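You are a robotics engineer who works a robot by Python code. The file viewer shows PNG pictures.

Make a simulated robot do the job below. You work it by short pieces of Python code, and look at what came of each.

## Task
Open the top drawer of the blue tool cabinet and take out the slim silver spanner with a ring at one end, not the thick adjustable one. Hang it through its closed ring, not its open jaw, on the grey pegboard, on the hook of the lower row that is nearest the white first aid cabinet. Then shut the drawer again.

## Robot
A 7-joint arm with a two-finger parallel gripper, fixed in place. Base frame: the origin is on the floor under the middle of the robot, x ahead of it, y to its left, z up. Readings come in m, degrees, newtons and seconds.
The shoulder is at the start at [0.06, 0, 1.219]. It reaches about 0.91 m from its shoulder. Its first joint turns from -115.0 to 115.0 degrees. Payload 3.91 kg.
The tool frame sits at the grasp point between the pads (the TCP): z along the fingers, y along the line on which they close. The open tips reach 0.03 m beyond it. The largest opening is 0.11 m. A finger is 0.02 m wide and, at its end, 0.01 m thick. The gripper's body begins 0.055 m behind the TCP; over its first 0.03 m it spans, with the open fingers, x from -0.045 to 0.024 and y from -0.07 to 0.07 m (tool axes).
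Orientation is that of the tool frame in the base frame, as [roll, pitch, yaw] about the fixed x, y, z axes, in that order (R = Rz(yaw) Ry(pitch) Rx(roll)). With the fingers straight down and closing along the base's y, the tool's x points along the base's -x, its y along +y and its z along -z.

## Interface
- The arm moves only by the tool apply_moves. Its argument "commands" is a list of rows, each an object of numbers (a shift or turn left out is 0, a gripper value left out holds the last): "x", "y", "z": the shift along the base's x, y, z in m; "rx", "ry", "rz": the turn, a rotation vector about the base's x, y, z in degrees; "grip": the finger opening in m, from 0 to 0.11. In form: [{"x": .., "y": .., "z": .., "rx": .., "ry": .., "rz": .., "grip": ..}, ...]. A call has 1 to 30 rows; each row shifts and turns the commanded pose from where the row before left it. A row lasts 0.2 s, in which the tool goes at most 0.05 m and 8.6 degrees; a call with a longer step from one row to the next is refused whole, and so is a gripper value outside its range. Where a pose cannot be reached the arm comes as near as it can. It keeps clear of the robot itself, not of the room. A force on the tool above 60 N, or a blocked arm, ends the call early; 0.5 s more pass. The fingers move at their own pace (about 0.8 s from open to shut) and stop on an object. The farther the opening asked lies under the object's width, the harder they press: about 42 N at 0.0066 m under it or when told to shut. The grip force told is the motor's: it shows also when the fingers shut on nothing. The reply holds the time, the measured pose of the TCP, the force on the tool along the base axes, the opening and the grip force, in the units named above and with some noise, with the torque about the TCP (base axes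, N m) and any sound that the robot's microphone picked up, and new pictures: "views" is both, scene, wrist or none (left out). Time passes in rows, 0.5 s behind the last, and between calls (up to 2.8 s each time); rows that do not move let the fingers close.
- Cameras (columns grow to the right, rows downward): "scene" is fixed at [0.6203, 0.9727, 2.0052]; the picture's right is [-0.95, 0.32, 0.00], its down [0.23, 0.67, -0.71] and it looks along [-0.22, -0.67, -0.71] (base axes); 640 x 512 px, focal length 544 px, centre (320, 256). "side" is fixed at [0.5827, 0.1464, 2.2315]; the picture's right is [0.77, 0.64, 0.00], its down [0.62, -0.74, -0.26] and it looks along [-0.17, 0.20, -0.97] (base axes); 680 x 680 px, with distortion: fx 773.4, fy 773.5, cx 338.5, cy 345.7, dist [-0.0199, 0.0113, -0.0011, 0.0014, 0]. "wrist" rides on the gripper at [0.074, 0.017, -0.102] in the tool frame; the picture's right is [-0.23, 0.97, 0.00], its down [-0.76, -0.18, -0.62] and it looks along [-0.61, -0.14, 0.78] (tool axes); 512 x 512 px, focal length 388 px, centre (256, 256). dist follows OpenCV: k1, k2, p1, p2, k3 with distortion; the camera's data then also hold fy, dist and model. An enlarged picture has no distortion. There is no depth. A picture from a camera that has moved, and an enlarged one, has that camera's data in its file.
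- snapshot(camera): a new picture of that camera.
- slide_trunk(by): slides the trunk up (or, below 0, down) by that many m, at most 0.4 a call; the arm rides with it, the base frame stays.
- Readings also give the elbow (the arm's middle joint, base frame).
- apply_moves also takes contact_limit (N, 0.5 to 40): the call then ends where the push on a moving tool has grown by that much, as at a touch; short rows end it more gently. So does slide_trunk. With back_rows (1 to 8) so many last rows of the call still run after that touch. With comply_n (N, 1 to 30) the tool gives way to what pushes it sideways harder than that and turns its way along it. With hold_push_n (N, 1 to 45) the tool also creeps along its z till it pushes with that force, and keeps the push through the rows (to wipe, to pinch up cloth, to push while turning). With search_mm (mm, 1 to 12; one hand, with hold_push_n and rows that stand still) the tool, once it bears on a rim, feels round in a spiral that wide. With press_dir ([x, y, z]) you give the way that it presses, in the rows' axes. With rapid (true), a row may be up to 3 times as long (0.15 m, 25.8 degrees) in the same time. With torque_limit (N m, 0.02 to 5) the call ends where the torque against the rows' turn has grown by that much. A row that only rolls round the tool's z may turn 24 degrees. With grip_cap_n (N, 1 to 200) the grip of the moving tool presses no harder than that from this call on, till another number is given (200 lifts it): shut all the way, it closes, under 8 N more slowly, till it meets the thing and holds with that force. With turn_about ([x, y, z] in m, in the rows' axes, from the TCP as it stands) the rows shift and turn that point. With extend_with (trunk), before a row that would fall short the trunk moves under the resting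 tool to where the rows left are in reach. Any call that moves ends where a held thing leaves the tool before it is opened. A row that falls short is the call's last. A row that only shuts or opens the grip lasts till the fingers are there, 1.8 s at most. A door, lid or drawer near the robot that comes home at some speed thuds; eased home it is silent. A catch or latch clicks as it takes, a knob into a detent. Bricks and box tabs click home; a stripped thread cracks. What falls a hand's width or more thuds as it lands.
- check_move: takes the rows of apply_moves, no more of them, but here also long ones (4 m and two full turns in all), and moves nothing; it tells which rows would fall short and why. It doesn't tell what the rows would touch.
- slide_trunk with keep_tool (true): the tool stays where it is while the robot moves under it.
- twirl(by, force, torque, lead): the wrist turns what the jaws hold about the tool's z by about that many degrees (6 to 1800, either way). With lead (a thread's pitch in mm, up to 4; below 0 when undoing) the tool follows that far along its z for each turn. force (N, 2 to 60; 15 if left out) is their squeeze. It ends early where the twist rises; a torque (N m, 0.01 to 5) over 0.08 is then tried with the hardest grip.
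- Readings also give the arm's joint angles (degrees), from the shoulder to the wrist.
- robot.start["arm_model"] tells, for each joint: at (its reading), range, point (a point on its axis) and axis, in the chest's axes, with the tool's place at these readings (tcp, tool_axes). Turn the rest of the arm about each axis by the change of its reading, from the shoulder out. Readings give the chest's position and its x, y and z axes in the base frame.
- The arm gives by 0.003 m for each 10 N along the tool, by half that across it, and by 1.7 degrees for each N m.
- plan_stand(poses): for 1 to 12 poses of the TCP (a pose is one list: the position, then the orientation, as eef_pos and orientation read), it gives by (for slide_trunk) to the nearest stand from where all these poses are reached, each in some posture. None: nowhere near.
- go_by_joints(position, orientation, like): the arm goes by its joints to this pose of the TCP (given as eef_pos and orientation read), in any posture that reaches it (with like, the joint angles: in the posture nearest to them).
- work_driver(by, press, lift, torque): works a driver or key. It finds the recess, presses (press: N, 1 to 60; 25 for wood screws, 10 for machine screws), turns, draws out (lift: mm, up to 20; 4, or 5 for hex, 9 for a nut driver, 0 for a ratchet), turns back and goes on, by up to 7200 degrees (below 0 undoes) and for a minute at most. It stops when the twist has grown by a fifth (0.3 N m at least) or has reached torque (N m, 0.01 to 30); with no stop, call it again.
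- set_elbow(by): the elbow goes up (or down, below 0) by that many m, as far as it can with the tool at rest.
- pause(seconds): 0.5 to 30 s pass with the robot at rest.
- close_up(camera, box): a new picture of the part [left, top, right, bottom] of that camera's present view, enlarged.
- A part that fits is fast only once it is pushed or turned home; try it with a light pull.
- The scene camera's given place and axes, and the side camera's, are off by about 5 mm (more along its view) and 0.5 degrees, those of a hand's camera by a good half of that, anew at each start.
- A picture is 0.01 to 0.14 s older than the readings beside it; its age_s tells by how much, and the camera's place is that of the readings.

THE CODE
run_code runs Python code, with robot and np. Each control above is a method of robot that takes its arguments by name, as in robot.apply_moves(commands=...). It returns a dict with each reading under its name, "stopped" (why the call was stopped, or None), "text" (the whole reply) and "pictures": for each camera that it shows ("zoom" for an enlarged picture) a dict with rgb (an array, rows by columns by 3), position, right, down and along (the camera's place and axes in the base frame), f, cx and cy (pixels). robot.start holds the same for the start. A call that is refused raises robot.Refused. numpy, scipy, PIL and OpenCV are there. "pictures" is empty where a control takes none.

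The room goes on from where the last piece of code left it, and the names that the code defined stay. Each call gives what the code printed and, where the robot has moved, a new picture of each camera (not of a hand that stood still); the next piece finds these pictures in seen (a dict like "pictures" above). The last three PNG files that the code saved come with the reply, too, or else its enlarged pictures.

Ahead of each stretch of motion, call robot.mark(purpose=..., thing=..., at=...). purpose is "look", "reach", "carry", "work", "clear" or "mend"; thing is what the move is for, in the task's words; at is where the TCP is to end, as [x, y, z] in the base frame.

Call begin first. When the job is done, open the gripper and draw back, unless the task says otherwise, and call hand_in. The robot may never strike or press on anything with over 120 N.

Request:
begin()

```text
The code runs in /workdir/runs/start0.
time_s: 0.0
eef_pos: [0.1665, 0.3693, 1.5503]
orientation: [180.0, -0.1, -179.9]
wrist_force: [-0.2, 0.2, 0.3]
moment: [0.03, -0.03, 0.04]
grip_width: 0.11
grasp_force: 0.1
joint angles: [-71.9, 12.0, 3.0, 53.3, -0.7, 114.7, 74.5]
elbow: [0.0942, 0.109, 1.5899]
trunk travel left (down, up): [-0.804, 0.186]
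chest position: [0.0009, 0.0005, 1.2181]
chest axes: [[1.0, 0.0004, -0.0001], [-0.0004, 1.0, -0.0001], [0.0001, 0.0001, 1.0]]
at 0 s; pictures: scene, wrist, side
```

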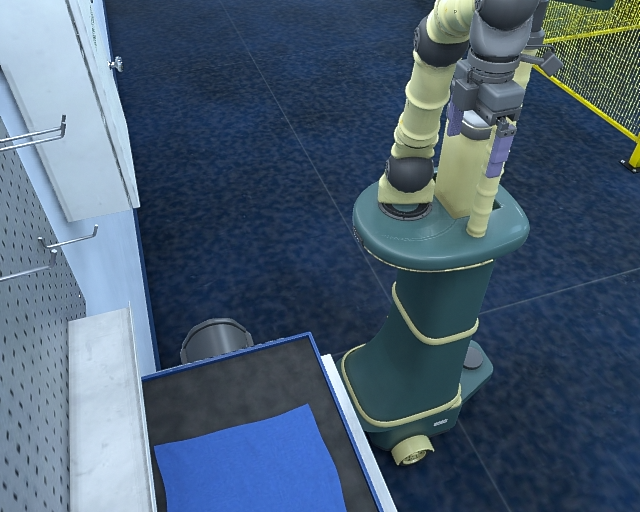

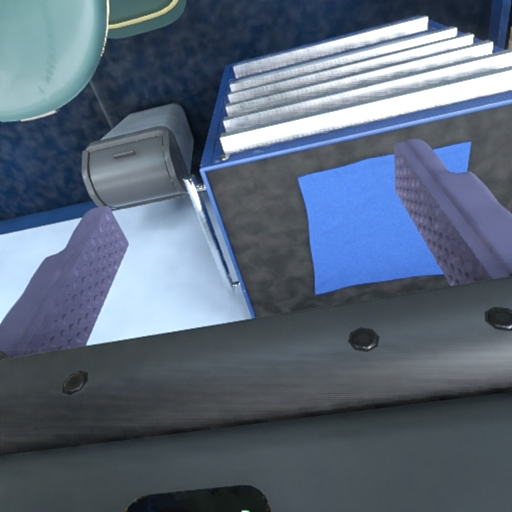

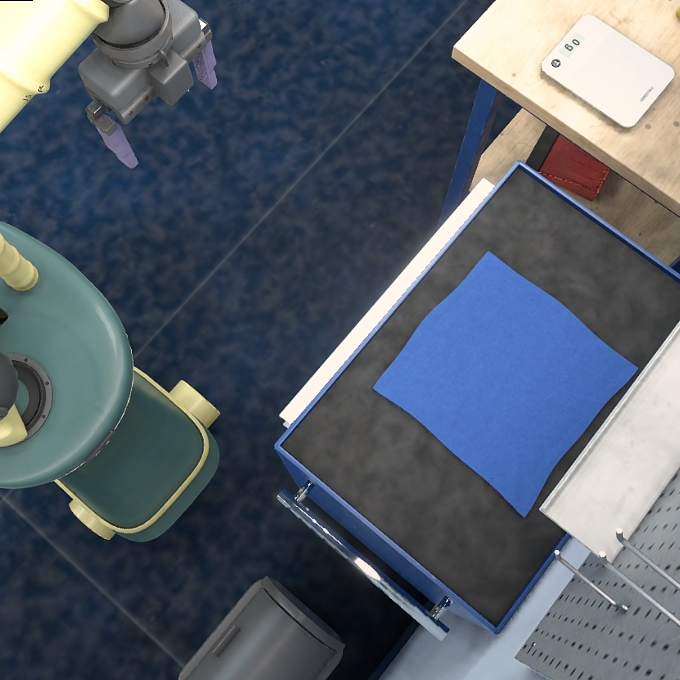

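```python
import json
s=robot.start
print(s.keys())
for k,v in s.items():
    if k not in('pictures','text'): print(k,v)
for k,v in s['pictures'].items():
    print(k,{a:(b if a!='rgb' else b.shape) for a,b in v.items()})
from PIL import Image
for k,v in s['pictures'].items():
    Image.fromarray(v['rgb']).resize((v['rgb'].shape[1]*2,v['rgb'].shape[0]*2),Image.LANCZOS).save(f's_{k}.png')
```

```text
dict_keys(['stopped', 'text', 'time_s', 'eef_pos', 'orientation', 'wrist_force', 'moment', 'grip_width', 'grasp_force', 'joint angles', 'elbow', 'trunk travel left (down, up)', 'chest position', 'chest axes', 'pictures', 'arm_model'])
stopped None
time_s 0.0
eef_pos [0.1665, 0.3693, 1.5503]
orientation [180.0, -0.1, -179.9]
wrist_force [-0.2, 0.2, 0.3]
moment [0.03, -0.03, 0.04]
grip_width 0.11
grasp_force 0.1
joint angles [-71.9, 12.0, 3.0, 53.3, -0.7, 114.7, 74.5]
elbow [0.0942, 0.109, 1.5899]
trunk travel left (down, up) [-0.804, 0.186]
chest position [0.0009, 0.0005, 1.2181]
chest axes [[1.0, 0.0004, -0.0001], [-0.0004, 1.0, -0.0001], [0.0001, 0.0001, 1.0]]
arm_model {'at': [-71.87, 11.99, 3.04, 53.28, -0.72, 114.74, 74.51], 'range': [[-112.0, 112.0], [-18.0, 155.0], [-147.0, 147.0], [2.0, 147.0], [-164.0, 164.0], [-115.0, 115.0], [-172.0, 172.0]], 'point': [[0.0599, -0.0001, -0.0998], [0.0599, -0.0001, 0.0002], [0.0674, 0.0229, 0.1142], [0.0945, 0.112, 0.3725], [0.1148, 0.1839, 0.4483], [0.166, 0.3694, 0.537], [0.166, 0.3694, 0.467]], 'axis': [[0.0001, 0.0001, -1.0], [-0.9504, 0.3111, -0.0001], [0.0645, 0.1973, 0.9782], [-0.9652, 0.2613, 0.011], [0.2418, 0.8753, 0.4188], [-0.9639, 0.2664, -0.0004], [0.0004, 0.0001, -1.0]], 'slides': [False, False, False, False, False, False, False], 'tcp': [0.1661, 0.3694, 0.332], 'tool_axes': [[-1.0, -0.0006, -0.0004], [-0.0006, 1.0, 0.0001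], [0.0004, 0.0001, -1.0]]}
scene {'position': array([0.6203, 0.9727, 2.0052]), 'right': array([-0.948 ,  0.3183,  0.    ]), 'down': array([ 0.2254,  0.6713, -0.7061]), 'along': array([-0.2248, -0.6694, -0.7081]), 'f': 544.0, 'cx': 320.0, 'cy': 256.0, 'age_s': 0.078, 'rgb': (512, 640, 3)}
wrist {'position': array([0.0918, 0.3875, 1.6528]), 'right': array([ 2.263e-01,  9.741e-01, -3.000e-04]), 'down': array([ 0.7622, -0.177 ,  0.6227]), 'along': array([ 0.6065, -0.1411, -0.7825]), 'f': 388.0, 'cx': 256.0, 'cy': 256.0, 'age_s': 0.027, 'rgb': (512, 512, 3)}
side {'position': array([0.5827, 0.1464, 2.2315]), 'right': array([0.7661, 0.6428, 0.    ]), 'down': array([ 0.6207, -0.7398, -0.2597]), 'along': array([-0.1669,  0.1989, -0.9657]), 'f': 773.4, 'cx': 338.5, 'cy': 345.7, 'fy': 773.5, 'dist': array([-0.0199,  0.0113, -0.0011,  0.0014,  0.    ]), 'model': 'radial', 'age_s': 0.049, 'rgb': (680, 680, 3)}
at 0 s; pictures: s_scene.png, s_wrist.png, s_side.png
```

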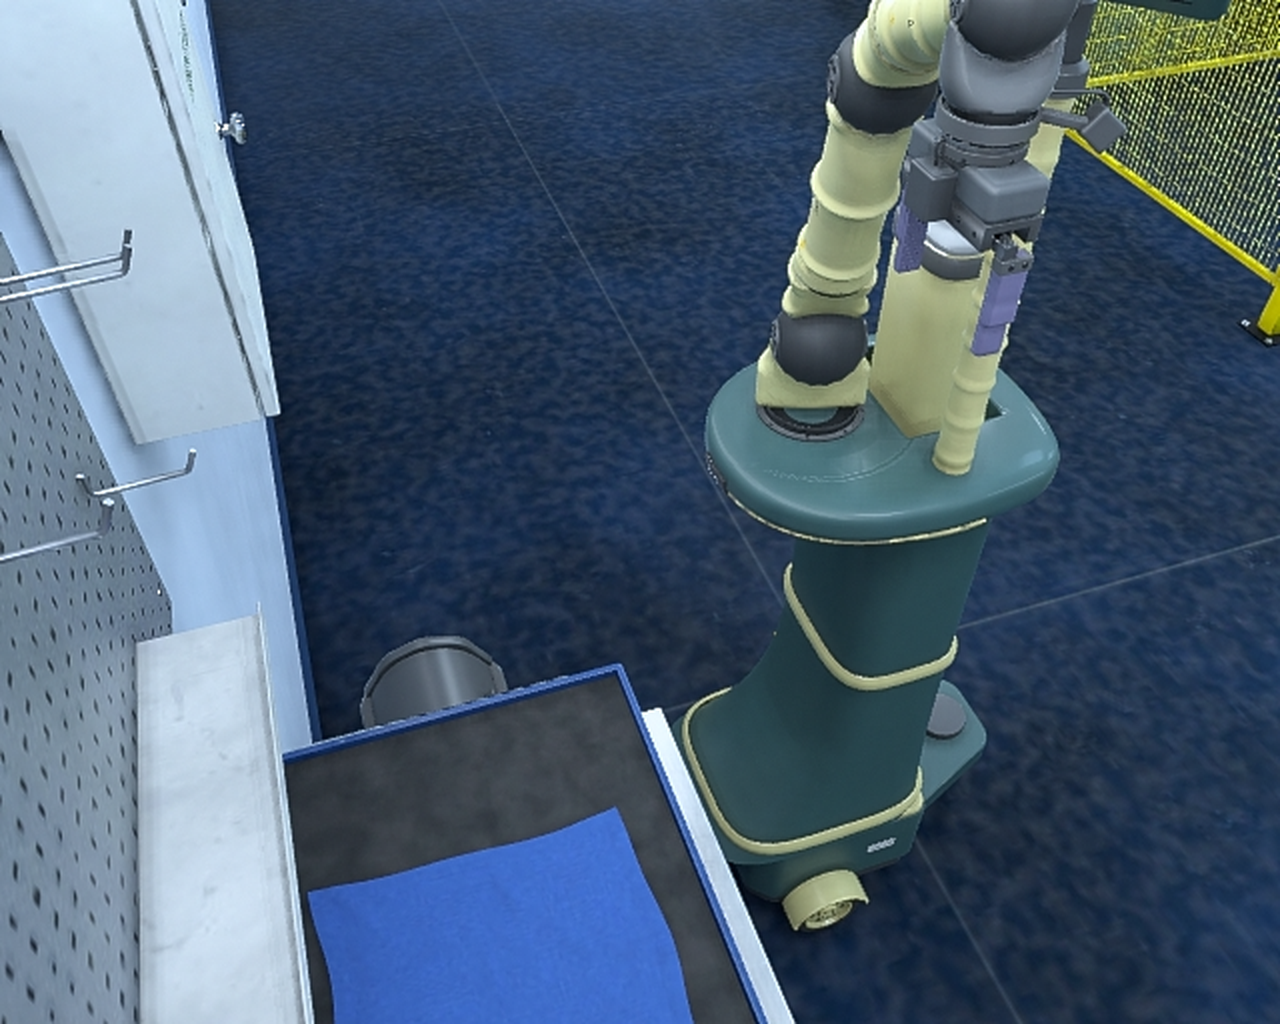

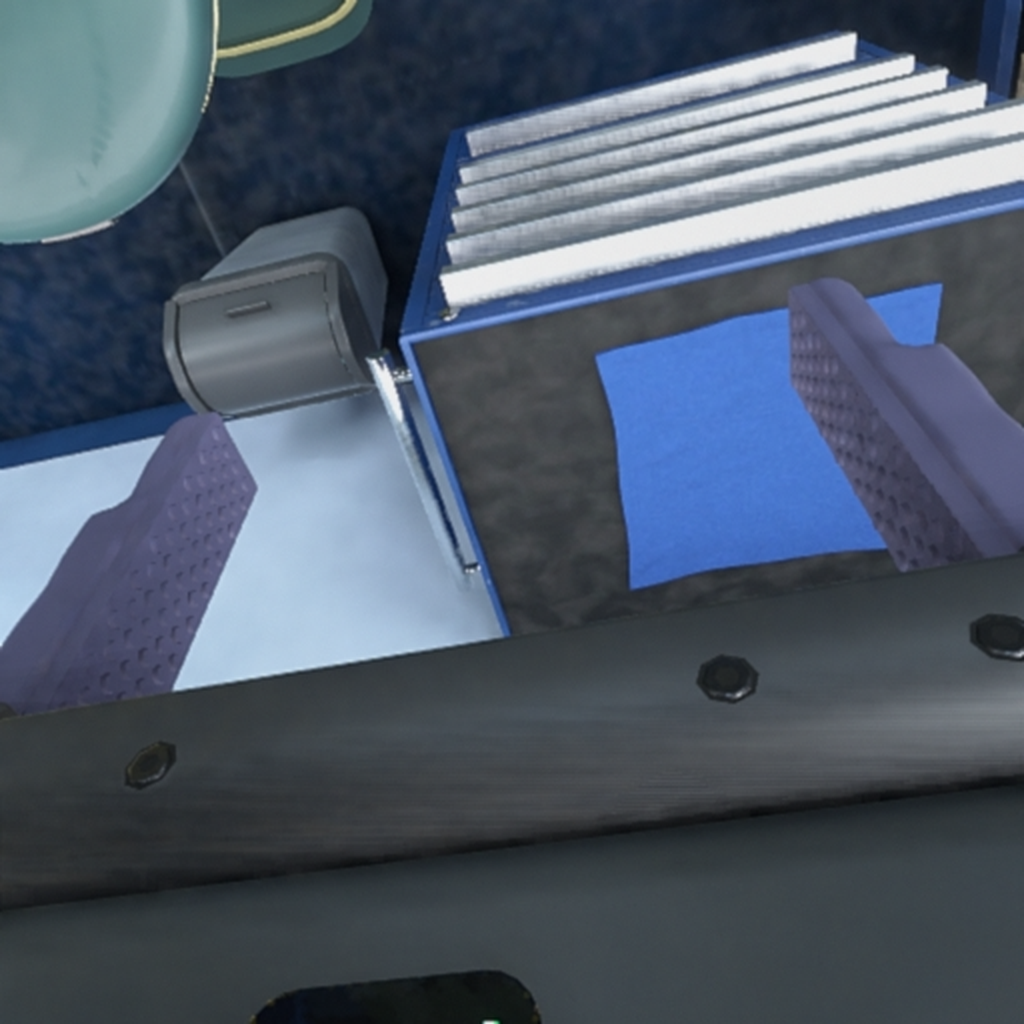

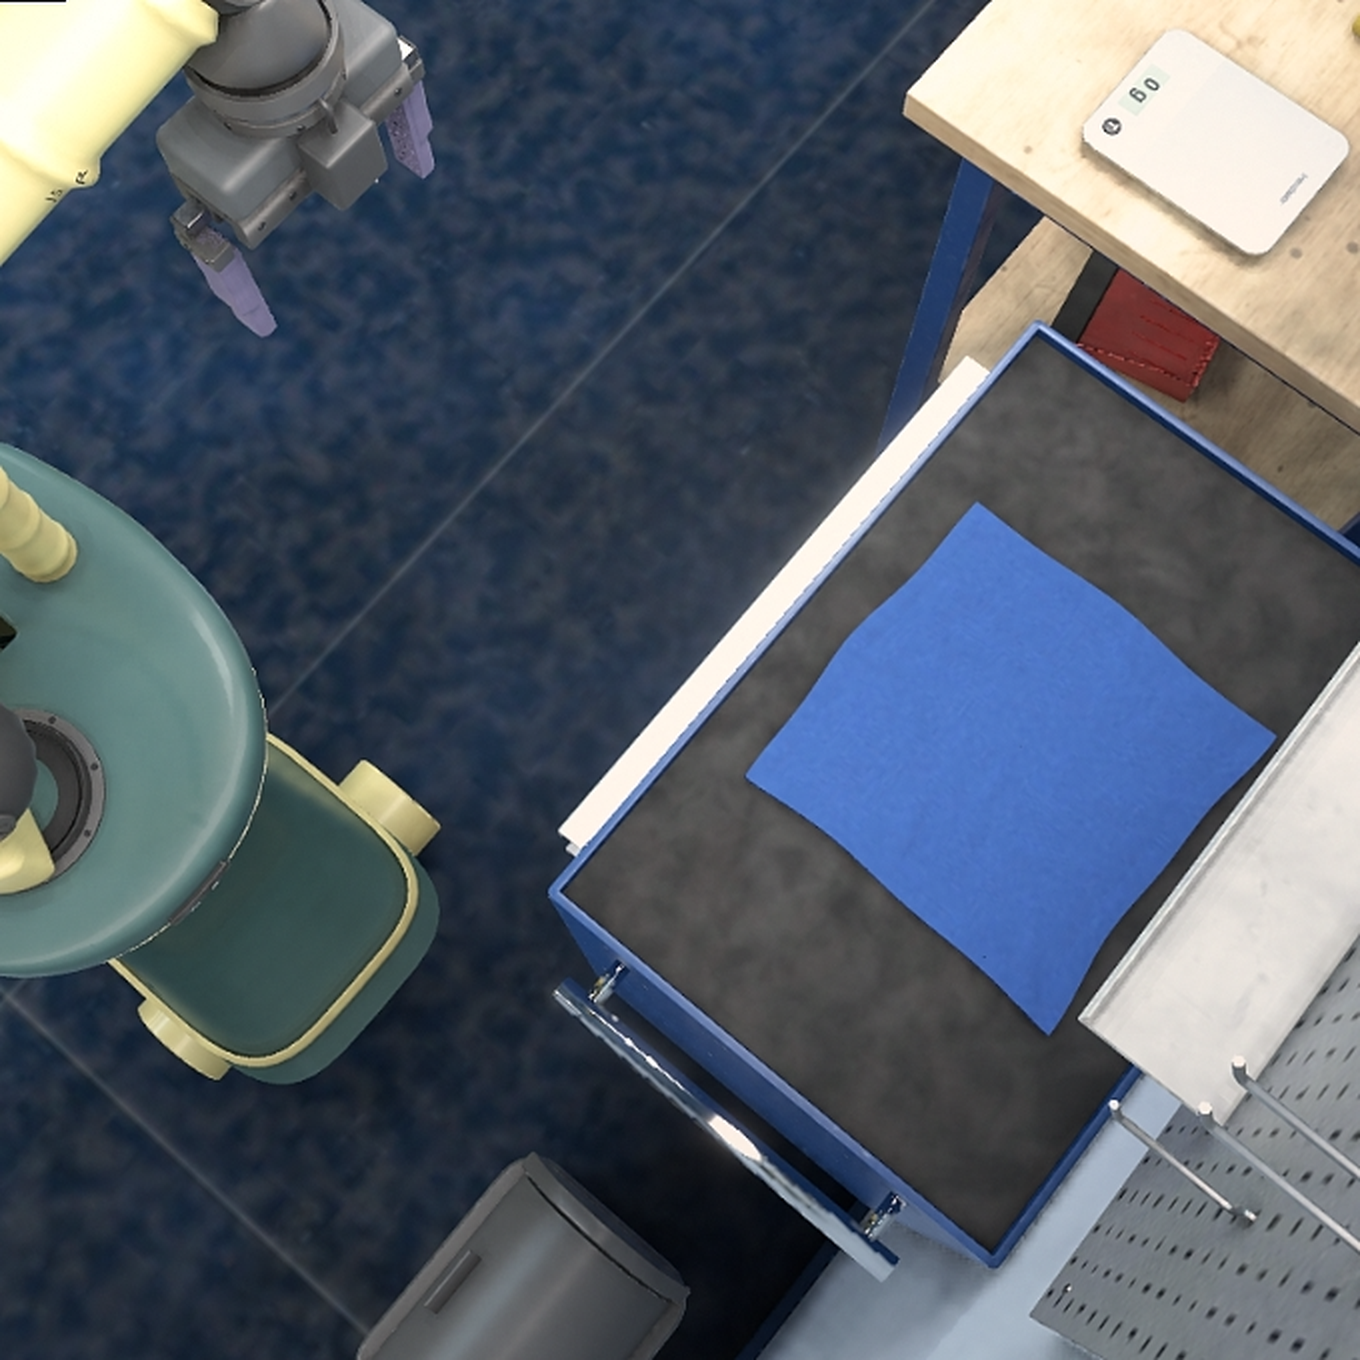

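```python
import cv2
from scipy.spatial.transform import Rotation as Rot
def ray(cam,u,v):
    if 'dist' in cam and cam.get('dist') is not None:
        K=np.array([[cam['f'],0,cam['cx']],[0,cam.get('fy',cam['f']),cam['cy']],[0,0,1]])
        x,y=cv2.undistortPoints(np.array([[[u,v]]],float),K,np.array(cam['dist']))[0,0]
    else:
        x=(u-cam['cx'])/cam['f'];y=(v-cam['cy'])/cam.get('fy',cam['f'])
    d=np.array(cam['along'])+x*np.array(cam['right'])+y*np.array(cam['down'])
    return np.array(cam['position']),d/np.linalg.norm(d)
def proj(cam,P):
    d=np.array(P)-cam['position']
    x=d@cam['right']/(d@cam['along']);y=d@cam['down']/(d@cam['along'])
    if 'dist' in cam and cam.get('dist') is not None:
        k1,k2,p1,p2,k3=cam['dist'];r2=x*x+y*y
        s=1+k1*r2+k2*r2*r2
        x,y=x*s+2*p1*x*y+p2*(r2+2*x*x),y*s+p1*(r2+2*y*y)+2*p2*x*y
    return np.array([cam['cx']+cam['f']*x,cam['cy']+cam.get('fy',cam['f'])*y])
def tri(*obs):
    A=np.zeros((3,3));b=np.zeros(3);R=[]
    for c,u,v in obs:
        o,d=ray(c,u,v);M=np.eye(3)-np.outer(d,d);A+=M;b+=M@o;R.append((o,d))
    P=np.linalg.solve(A,b)
    return P.round(4),[round(float(np.linalg.norm(np.cross(P-o,d))),4) for o,d in R]
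def onplane(c,u,v,ax,val):
    o,d=ray(c,u,v);return (o+d*(val-o[ax])/d[ax]).round(4)
S=robot.start['pictures'];sc,sd,w0=S['scene'],S['side'],S['wrist']
def zoom(cam,box,name):
    r=robot.close_up(camera=cam,box=box);z=r['pictures']['zoom']
    Image.fromarray(z['rgb']).save(name+'.png');print(name,z['rgb'].shape,z['f'],z['cx'],z['cy']);return z
z1=zoom('scene',[0,90,130,320],'z1')
z2=zoom('side',[520,500,680,660],'z2')
z3=zoom('wrist',[190,70,310,190],'z3')
```

```text
z1 (512, 640, 3) 1211.1 712.3 369.5
z2 (680, 680, 3) 3253.4 -763.7 -650.4
z3 (512, 512, 3) 1655.5 281.6 793.6
at 0 s; pictures: z1.png, z2.png, z3.png
```

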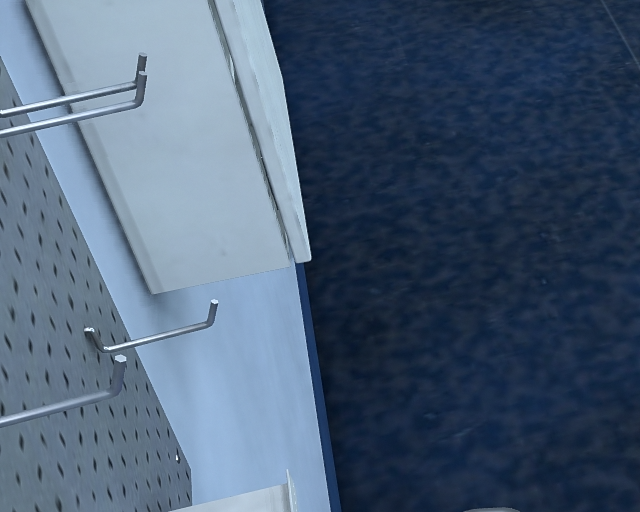

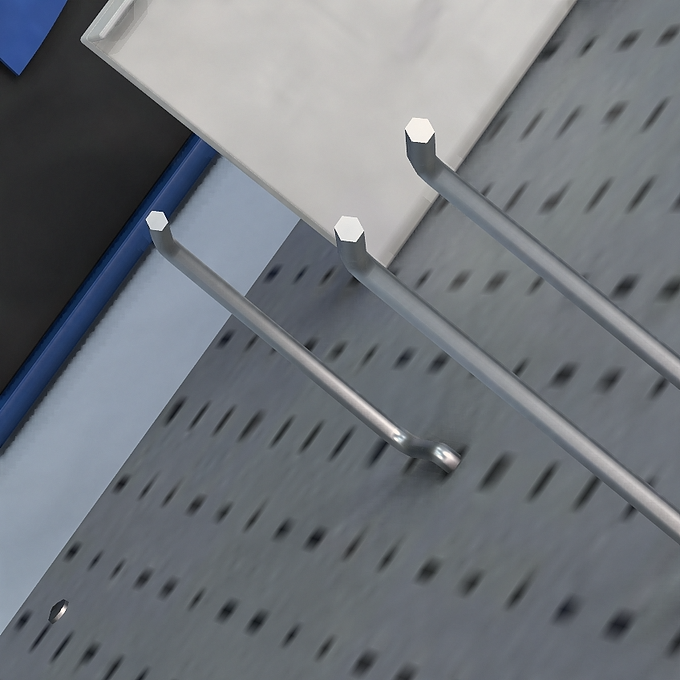

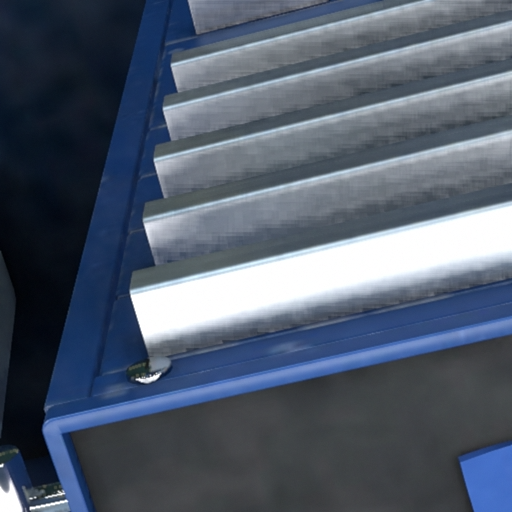

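```python
print('lower hook tip',tri((z1,214.5,302),(z2,156,220)))
print('lower hook bend',tri((z1,210,323),(z2,167,249)))
print('lower hook root',tri((z1,106,349),(z2,405,442)))
print('lower hook board',tri((z1,89,331),(z2,452,462)))
print('upper tip A',tri((z1,142,56),(z2,349,228)))
print('upper tip B',tri((z1,142,74),(z2,420,130)))
print('other: ',tri((z1,121,358),(z2,420,130)),tri((z1,121,358),(z2,349,228)))
print('cab corner',tri((sc,310,333),(sd,275.5,446),(w0,201,169)))
print('cab corner',tri((sc,310,333),(sd,275.5,446)))
print('cloth',tri((sc,307.5,404),(sd,373,388.5),(w0,298,177.5)))
print('cloth',tri((sc,154,445),(sd,524,517.5),(w0,315.5,294.5)))
print('shelf corner',tri((sc,129,304),(sd,540,510)))
z4=zoom('scene',[285,315,385,395],'z4')
z5=zoom('side',[255,380,345,470],'z5')
z6=zoom('side',[440,150,540,250],'z6')
```

```text
lower hook tip (array([0.7451, 0.2835, 1.4549]), [0.0005, 0.0005])
lower hook bend (array([0.7538, 0.2828, 1.4373]), [0.0003, 0.0003])
lower hook root (array([0.8222, 0.2837, 1.4343]), [0.0002, 0.0002])
lower hook board (array([0.8271, 0.2838, 1.4526]), [0.0005, 0.0005])
upper tip A (array([0.7347, 0.2726, 1.6347]), [0.0007, 0.0007])
upper tip B (array([0.7346, 0.2945, 1.6354]), [0.0007, 0.0007])
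other:  (array([0.7889, 0.3377, 1.4669]), [0.0119, 0.0119]) (array([0.7949, 0.3138, 1.4465]), [0.0127, 0.0127])
cab corner (array([0.3935, 0.2109, 0.9533]), [0.0057, 0.0011, 0.0061])
cab corner (array([0.3906, 0.2114, 0.9449]), [0.0005, 0.0005])
cloth (array([0.4558, 0.3905, 0.9521]), [0.004, 0.0015, 0.0044])
cloth (array([0.778 , 0.3817, 0.9576]), [0.0044, 0.0022, 0.0048])
shelf corner (array([0.7318, 0.3327, 1.3219]), [0.002, 0.002])
z4 (512, 640, 3) 3481.8 224.0 -377.6
z5 (680, 680, 3) 5835.4 631.1 -259.1
z6 (680, 680, 3) 5248.5 -688.4 1329.0
at 0 s; pictures: z4.png, z5.png, z6.png
```

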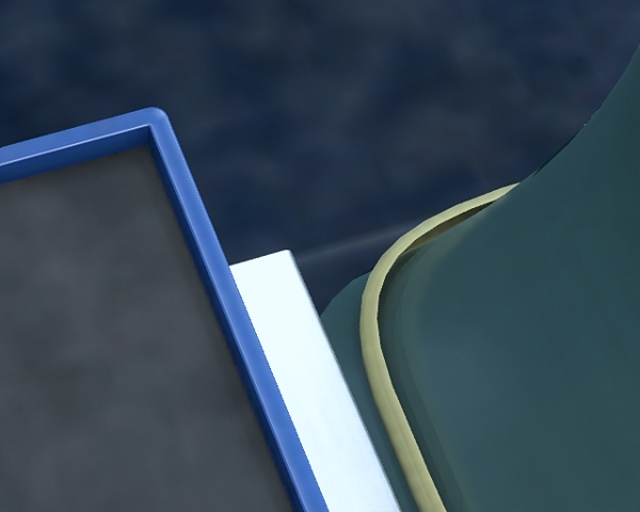

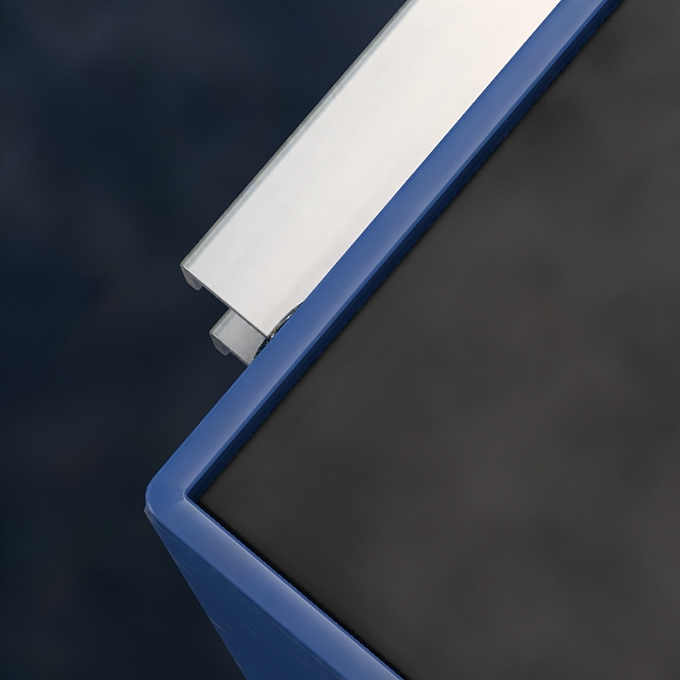

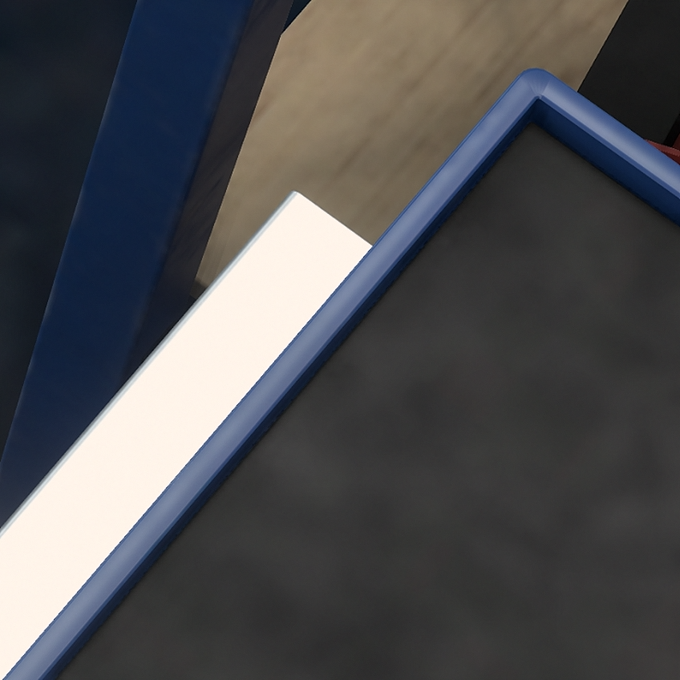

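```python
print('pull corner',tri((z4,290,250),(z5,181,264)))
print('pull corner',tri((z4,290,250),(z5,181,264),(z3,130,290)))
print('pull corner',tri((z5,181,264),(z3,130,290)))
print('pull 2 corner',tri((z5,209,333),(z3,143,219)))
print('cab inner corner',tri((z4,150,125),(z5,186,497)),tri((z4,150,125),(z5,186,497),(z3,62,433)),tri((z5,186,497),(z3,62,433)))
P,_=tri((z4,290,250),(z5,181,264))
print('far corner',onplane(z6,296,191,2,P[2]))
print('far cab corner',onplane(z6,540,96,2,0.945))
print('pull root',onplane(z5,268,337,2,P[2]),onplane(z3,150,360,2,P[2]))
for n,(u,v) in enumerate([(130,290),(143,219),(153,159),(163,107),(171,63)]):
    print(n,onplane(z3,u,v,0,P[0]),onplane(z3,u,v,1,P[1]))
print('lip bottom',onplane(z3,133,270,0,P[0]),onplane(z3,133,270,1,P[1]))
z7=zoom('side',[270,405,305,440],'z7')
z8=zoom('wrist',[205,115,255,165],'z8')
z9=zoom('scene',[0,0,160,230],'z9')
```

```text
pull corner (array([0.354 , 0.2578, 0.9041]), [0.0001, 0.0001])
pull corner (array([0.3572, 0.2574, 0.9122]), [0.0052, 0.0017, 0.0057])
pull corner (array([0.3573, 0.2557, 0.9243]), [0.0005, 0.0005])
pull 2 corner (array([0.3577, 0.2552, 0.8314]), [0.0004, 0.0004])
cab inner corner (array([0.3959, 0.2159, 0.9469]), [0.0005, 0.0005]) (array([0.3989, 0.2159, 0.9556]), [0.0055, 0.0014, 0.0057]) (array([0.399 , 0.2145, 0.966 ]), [0.0004, 0.0004])
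far corner [0.3524 0.8468 0.9041]
far cab corner [0.393  0.8903 0.945 ]
pull root [0.3805 0.2579 0.9041] [0.3997 0.2512 0.9041]
0 [0.354  0.2568 0.9328] [0.3519 0.2578 0.9384]
1 [0.354  0.2566 0.8422] [0.3517 0.2578 0.8494]
2 [0.354  0.2559 0.7505] [0.3503 0.2578 0.7634]
3 [0.354  0.256  0.6575] [0.3505 0.2578 0.6709]
4 [0.354  0.2558 0.5657] [0.3501 0.2578 0.582 ]
lip bottom [0.354  0.2564 0.9087] [0.3512 0.2578 0.9166]
z7 (680, 680, 3) 12111.2 1139.2 -863.6
z8 (512, 512, 3) 3973.1 522.2 1443.8
z9 (512, 640, 3) 1211.1 712.3 569.9
at 0 s; pictures: z7.png, z8.png, z9.png
```

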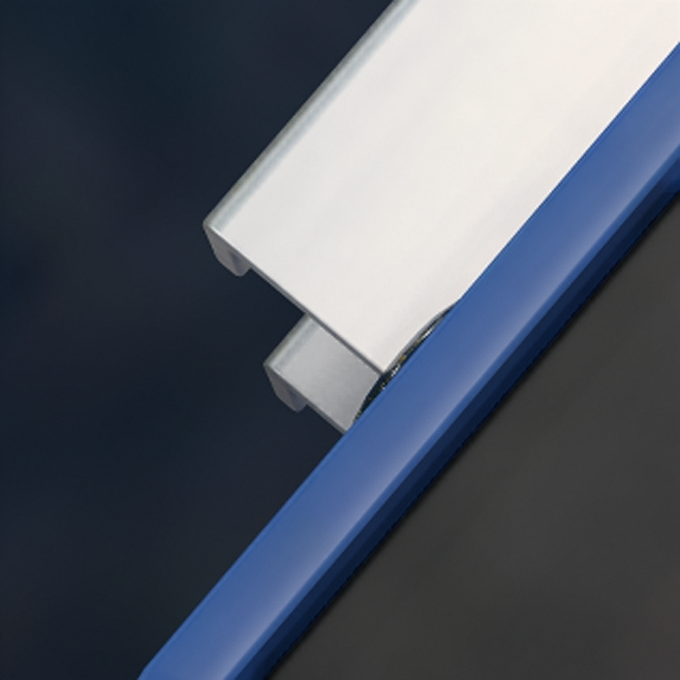

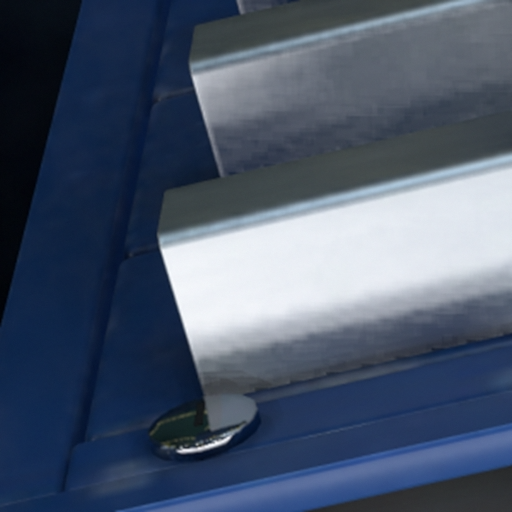

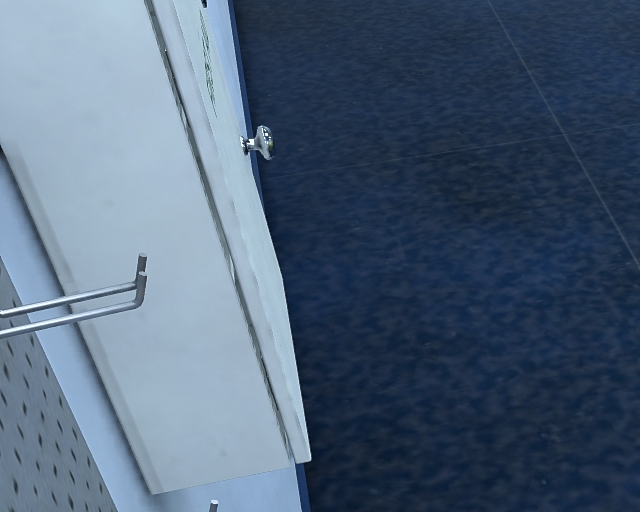

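```python
def Rof(o): return Rot.from_euler('xyz',o,degrees=True).as_matrix()
p0=np.array(robot.start['eef_pos']);R0=Rof(robot.start['orientation'])
za=zoom('scene',[430,90,540,190],'za')
zb=zoom('side',[85,20,235,170],'zb')
for z,n in((za,'za'),(zb,'zb')):
    im=z['rgb'].copy()
    for sy in(-1,1):
        for x in(-.01,.01):
            for y in(.055,.065):
                u,v=proj(z,p0+R0@np.array([x,sy*y,.03]));cv2.circle(im,(int(round(u)),int(round(v))),2,(255,0,0),-1)
                print(n,x,sy*y,round(u,1),round(v,1))
    Image.fromarray(im).resize((im.shape[1]*2,im.shape[0]*2),Image.LANCZOS).save(n+'.png')
```

```text
za (512, 640, 3) 2785.4 -524.8 849.9
zb (680, 680, 3) 3475.3 1146.0 1469.6
za -0.01 -0.055 140.5 220.9
za -0.01 -0.065 125.5 204.6
za 0.01 -0.055 196.6 209.8
za 0.01 -0.065 181.2 193.7
za -0.01 0.055 321.9 417.5
za -0.01 0.065 340.1 437.1
za 0.01 0.055 382.1 404.3
za 0.01 0.065 400.6 423.7
zb -0.01 -0.055 249.8 624.5
zb -0.01 -0.065 219.1 655.1
zb 0.01 -0.055 186.1 573.6
zb 0.01 -0.065 155.4 603.9
zb -0.01 0.055 576.8 297.7
zb -0.01 0.065 605.6 268.8
zb 0.01 0.055 513.5 249.4
zb 0.01 0.065 542.4 220.8
at 0 s; pictures: za.png, zb.png
```

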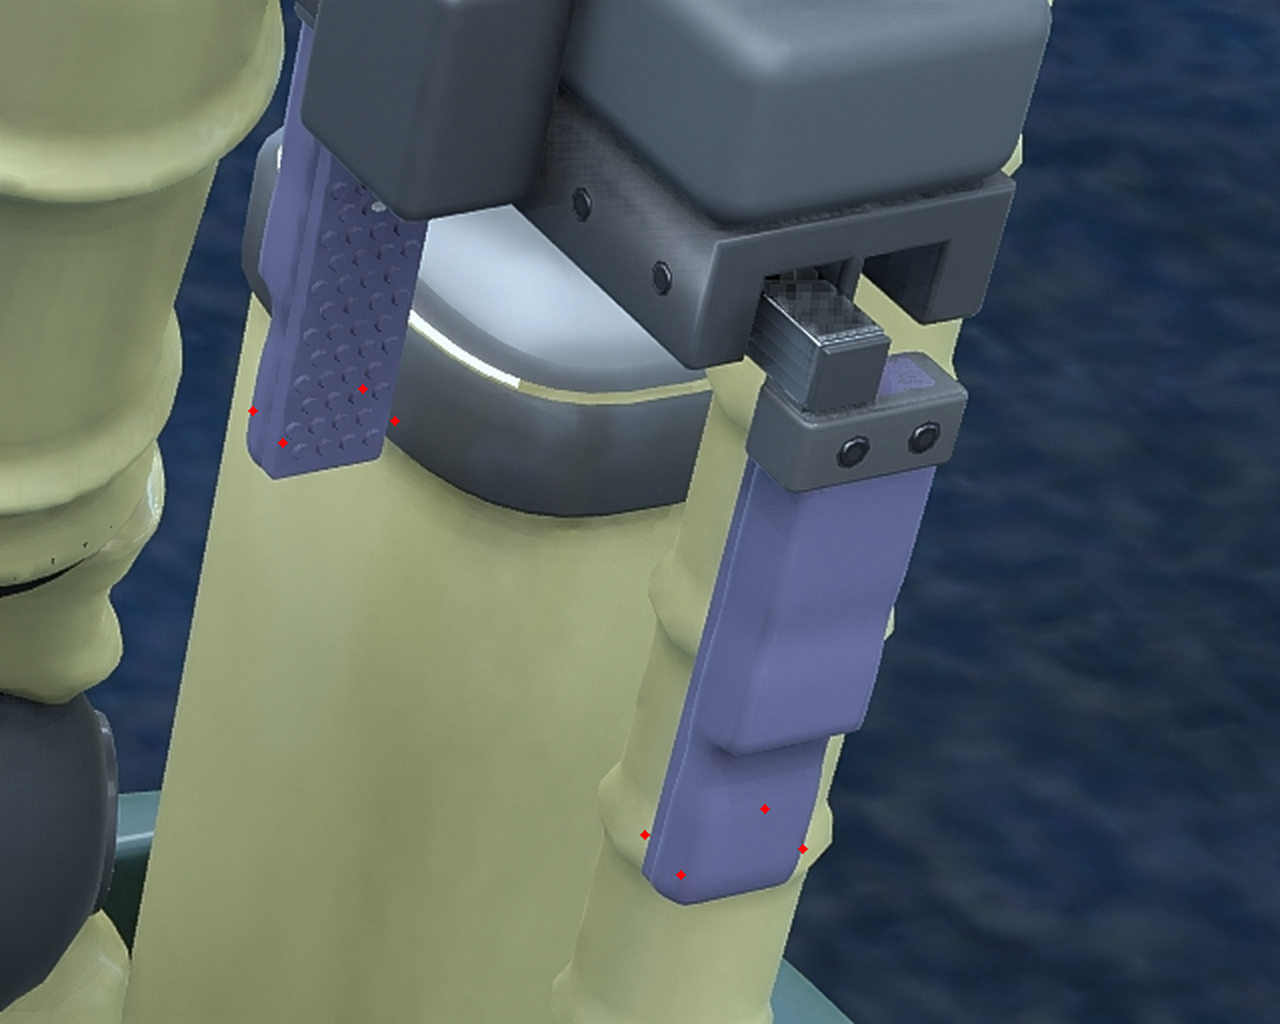

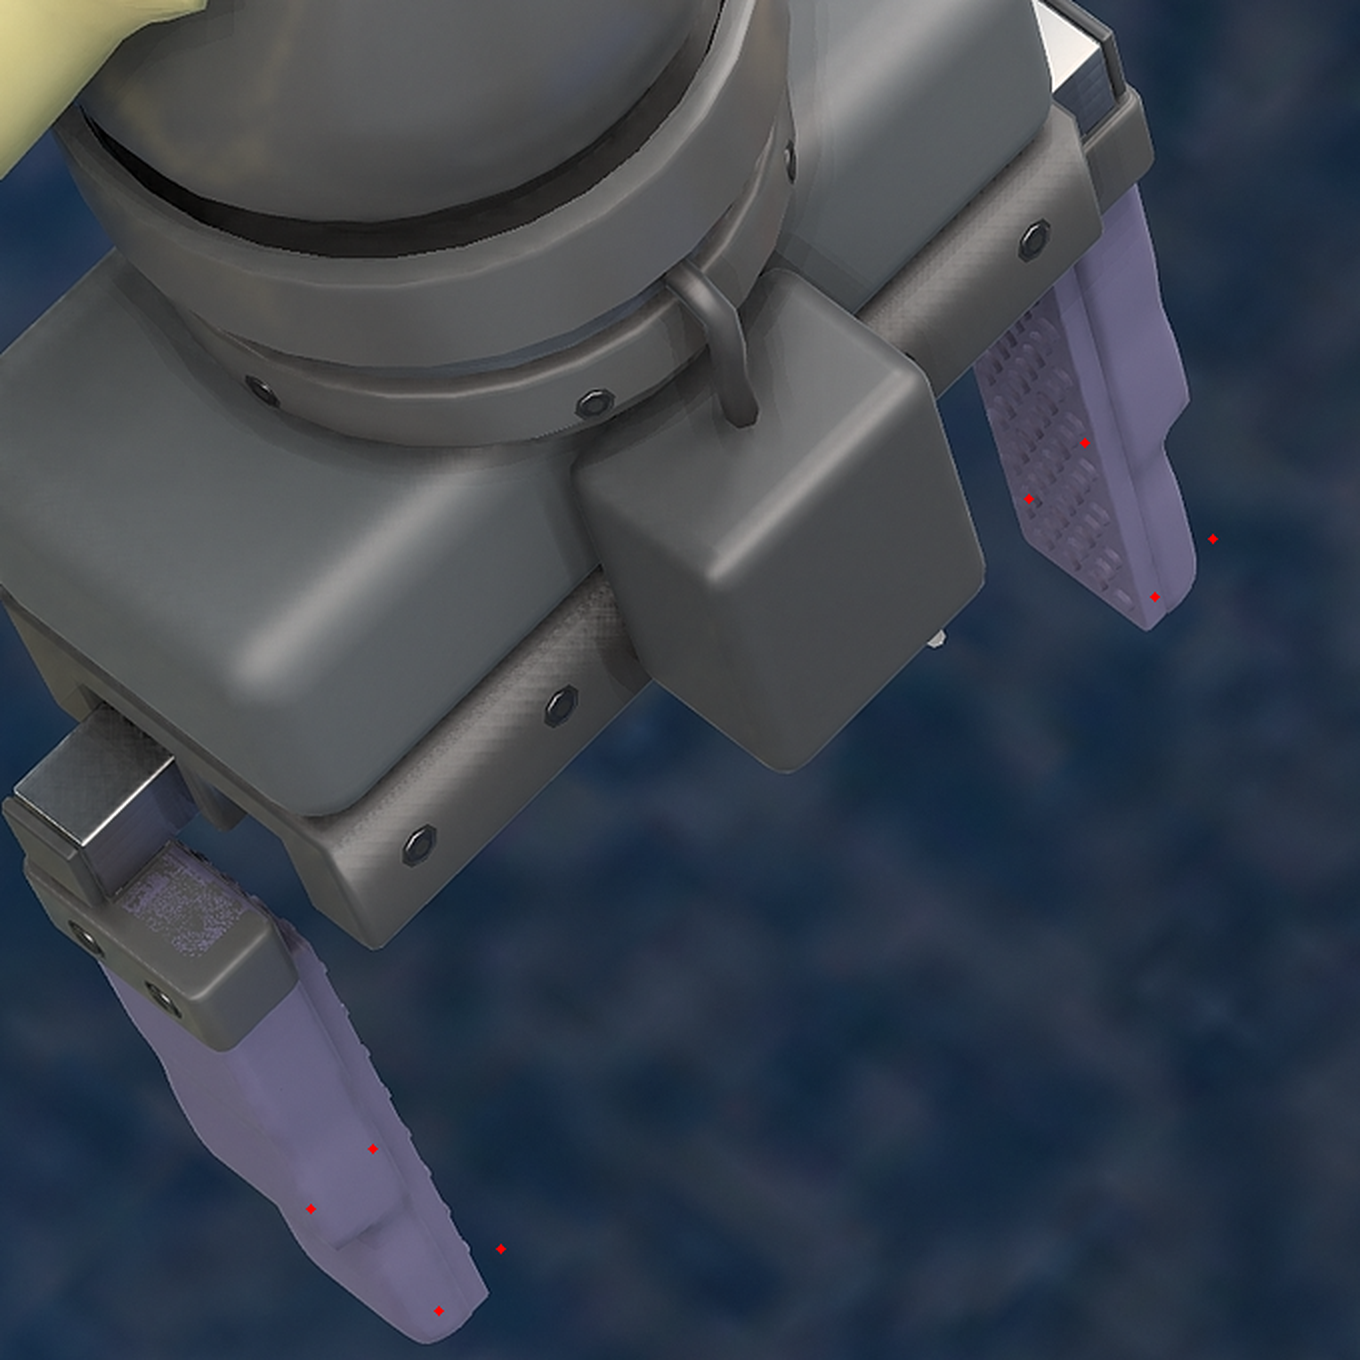

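```python
zc=zoom('wrist',[70,190,150,270],'zc')
zd=zoom('wrist',[370,120,490,240],'zd')
ze=zoom('wrist',[220,160,370,310],'ze')
for z,n in((zc,'zc'),(zd,'zd')):
    for sy in(-1,1):
        for x in(-.01,.01):
            print(n,x,sy,proj(z,p0+R0@np.array([x,sy*.055,.03])).round(1))
```

```text
zc (512, 512, 3) 2483.2 1190.4 422.4
zd (512, 512, 3) 1655.5 -486.4 580.3
ze (512, 512, 3) 1324.4 122.9 327.7
zc -0.01 -1 [408.7 347.7]
zc 0.01 -1 [272.9  95.3]
zc -0.01 1 [2102.9   14.7]
zc 0.01 1 [2101.2 -295.8]
zd -0.01 -1 [-1007.5   530.5]
zd 0.01 -1 [-1098.1   362.2]
zd -0.01 1 [121.9 308.5]
zd 0.01 1 [120.8 101.5]
at 0 s; pictures: zc.png, zd.png, ze.png
```

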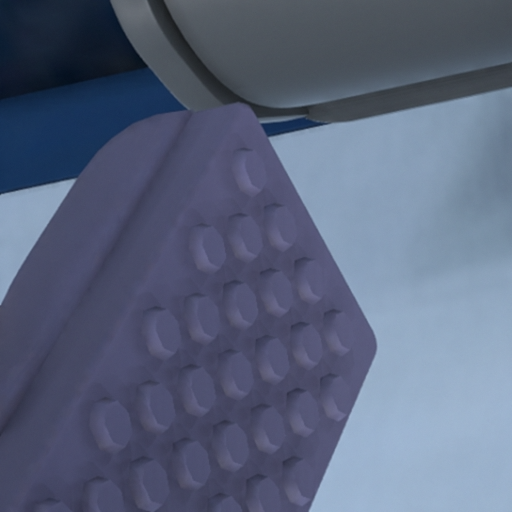

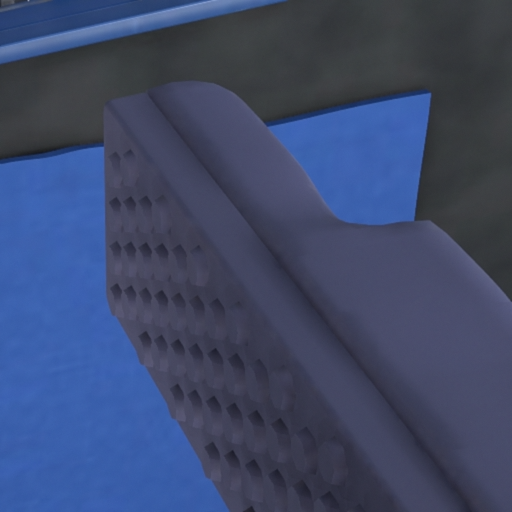

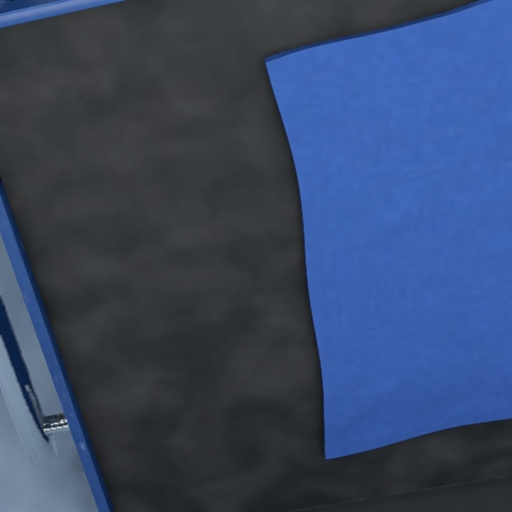

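```python
zf=zoom('scene',[130,320,330,480],'zf')
zg=zoom('side',[360,240,560,440],'zg')
zh=zoom('side',[420,470,600,650],'zh')
```

```text
zf (512, 640, 3) 1740.9 608.0 -204.8
zg (680, 680, 3) 2626.4 -73.0 359.0
zh (680, 680, 3) 2899.2 -304.8 -466.6
at 0 s; pictures: zf.png, zg.png, zh.png
```

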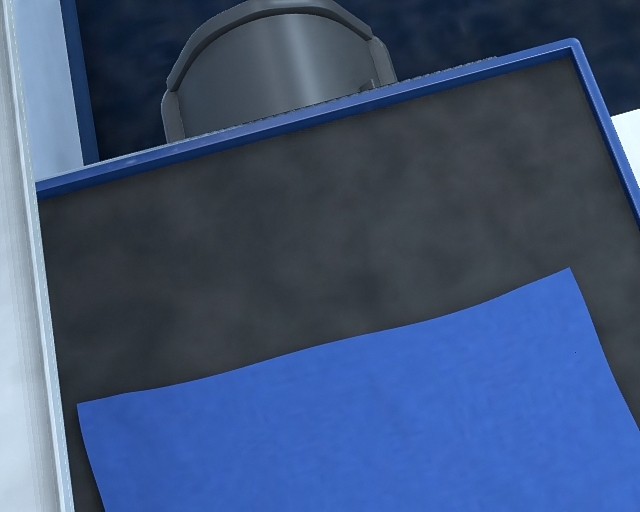

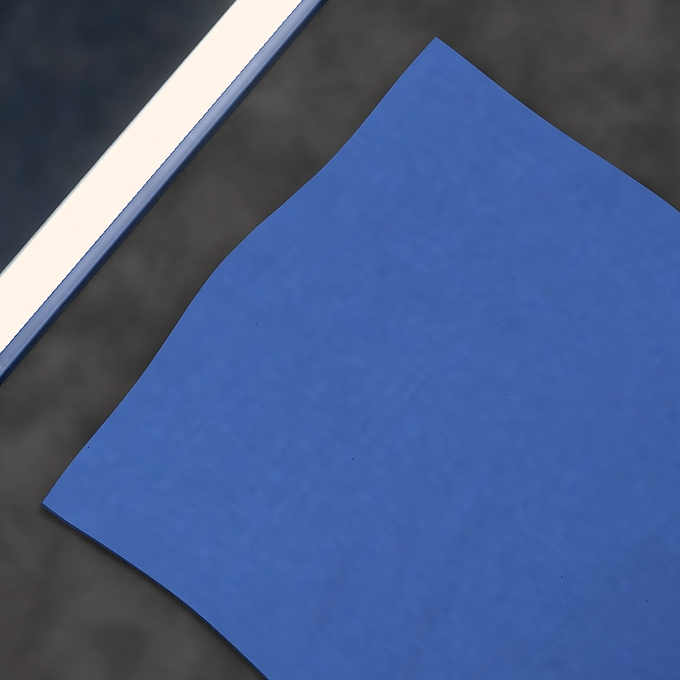

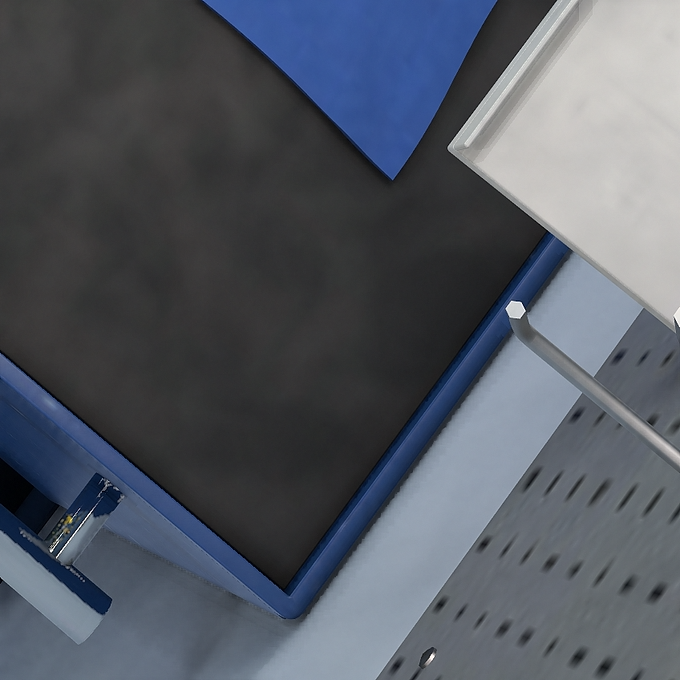

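```python
from scipy.optimize import least_squares
def tag(c,name,R=None):
    c=dict(c);c['name']=name
    if R is not None:c['Rt']=R
    return c
for z in(sc,z1,z4,z9,za,zf):z['name']='scene'
for z in(sd,z2,z5,z6,z7,zb,zg,zh):z['name']='side'
for z in(w0,z3,z8,zc,zd,ze):z['name']='wrist';z['Rt']=R0
IDX={'scene':0,'side':1,'wrist':2}
CAL=np.zeros(18)
def cor(c,cal=None):
    cal=CAL if cal is None else cal
    i=IDX[c['name']];dp=cal[6*i:6*i+3];dr=cal[6*i+3:6*i+6]
    if i==2: dp=c['Rt']@dp;dr=c['Rt']@dr
    M=Rot.from_rotvec(dr).as_matrix();d=dict(c)
    d['position']=c['position']+dp
    for k in('right','down','along'):d[k]=M@c[k]
    return d
T=lambda x,y,z=.03:p0+R0@np.array([x,y,z])
known=[(za,136.5,239.5,T(-.01,-.055),.0007),(za,190,229.5,T(.01,-.055),.0007),(za,321.5,437.5,T(-.01,.055),.0007),
(zb,244.5,647.5,T(-.01,-.055),.0007),(zb,573.5,315.5,T(-.01,.055),.0007),(zb,512,270,T(.01,.055),.0007),
(zc,250,98,T(.01,-.055),.0005),(zc,380,346,T(-.01,-.055),.0005),(zd,104,101,T(.01,.055),.0005),(zd,107,305,T(-.01,.055),.0005)]
ties={'htip':[(z1,214.5,302),(z2,156,220)],'hroot':[(z1,106,349),(z2,405,442)],'hbend':[(z1,210,323),(z2,167,249)],
'uA':[(z1,142,56),(z2,349,228)],'uB':[(z1,142,74),(z2,420,130)],'screw':[(z1,177,458),(z2,58,611)],
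'pull':[(z4,290,250),(z7,205,226),(z8,160,240)],'pull2':[(z7,265,364),(z8,191,68)],
'cab':[(z4,150,125),(z5,186,497),(z3,62,433)],
'cl1':[(zf,570,267.5),(zg,43,503),(ze,266,62)],'cl2':[(zf,77.5,404),(zh,393,179),(ze,326,459)],'cl3':[(zg,436,38),(zd,431,94)],
'cabB':[(zh,288,595)],'cabF':[(z6,540,96)]}
def BA(extra=None,verbose=True):
    global CAL
    names=list(ties);X0=[]
    for n in names:
        X0.append(tri(*[(cor(c),u,v) for c,u,v in ties[n]])[0] if len(ties[n])>1 else onplane(ties[n][0][0],*ties[n][0][1:],2,.95))
    sig=np.array(([.004]*3+[np.radians(.35)]*3)*2+[.0025]*3+[np.radians(.22)]*3)
    def res(x):
        cal=x[:18];P=dict(zip(names,x[18:].reshape(-1,3)));r=list(cal/sig)
        for c,u,v,Q,s in known:
            cc=cor(c,cal);r+=list((proj(cc,Q)-[u,v])/c['f']*np.linalg.norm(Q-cc['position'])/s)
        for n in names:
            for c,u,v in ties[n]:
                cc=cor(c,cal);r+=list((proj(cc,P[n])-[u,v])/c['f']/0.0007)
        r+=[(P['cab'][2]-P['cabB'][2])/.0005,(P['cab'][2]-P['cabF'][2])/.0005,(P['cl1'][2]-P['cl2'][2])/.001,(P['cl1'][2]-P['cl3'][2])/.001]
        r+=[(P['pull'][0]-P['pull2'][0])/.0005,(P['pull'][1]-P['pull2'][1])/.0005,(P['uA'][2]-P['uB'][2])/.0005]
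        r+=[np.dot(P['cabB']-P['cab'],P['cabF']-P['cab'])/.0005]
        if extra:r+=extra(P)
        return np.array(r)
    o=least_squares(res,np.r_[CAL,np.ravel(X0)],x_scale=.001);CAL=o.x[:18]
    P=dict(zip(names,o.x[18:].reshape(-1,3)));C=np.sqrt(np.diag(np.linalg.inv(o.jac.T@o.jac)))
    if verbose:
        print('cost',o.cost,len(o.fun)-len(o.x));print((CAL/sig).round(2).reshape(3,6))
        for i,n in enumerate(names):print(n,P[n].round(4),C[18+3*i:21+3*i].round(4))
    return P
PT=BA()
```

```text
cost 10.858053859406759 46
[[-0.67 -0.65 -0.51 -1.36 -0.12 -0.4 ]
 [-0.47  0.44  0.06  0.29  0.21 -0.36]
 [-0.22  0.32 -0.03 -1.11  0.22 -0.1 ]]
htip [0.74   0.2845 1.4653] [0.0017 0.0015 0.0017]
hroot [0.8162 0.2845 1.4453] [0.002  0.0017 0.0019]
hbend [0.7486 0.2838 1.4481] [0.0017 0.0015 0.0018]
uA [0.7299 0.2736 1.6424] [0.0016 0.0015 0.0016]
uB [0.7299 0.2952 1.6426] [0.0016 0.0015 0.0016]
screw [0.8226 0.217  1.2642] [0.0022 0.0019 0.0025]
pull [0.3557 0.2604 0.9295] [0.0015 0.0016 0.0035]
pull2 [0.3556 0.2604 0.8382] [0.0015 0.0017 0.0044]
cab [0.3963 0.2193 0.9707] [0.0014 0.0016 0.0032]
cl1 [0.452  0.3911 0.9686] [0.0015 0.0014 0.0032]
cl2 [0.7721 0.3827 0.9685] [0.0024 0.0019 0.0034]
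cl3 [0.4524 0.7113 0.9684] [0.0018 0.002  0.0033]
cabB [0.8373 0.2205 0.9707] [0.0028 0.0023 0.0032]
cabF [0.3945 0.881  0.9707] [0.0021 0.0028 0.0032]
at 0 s; pictures: none, as the robot has not moved
```

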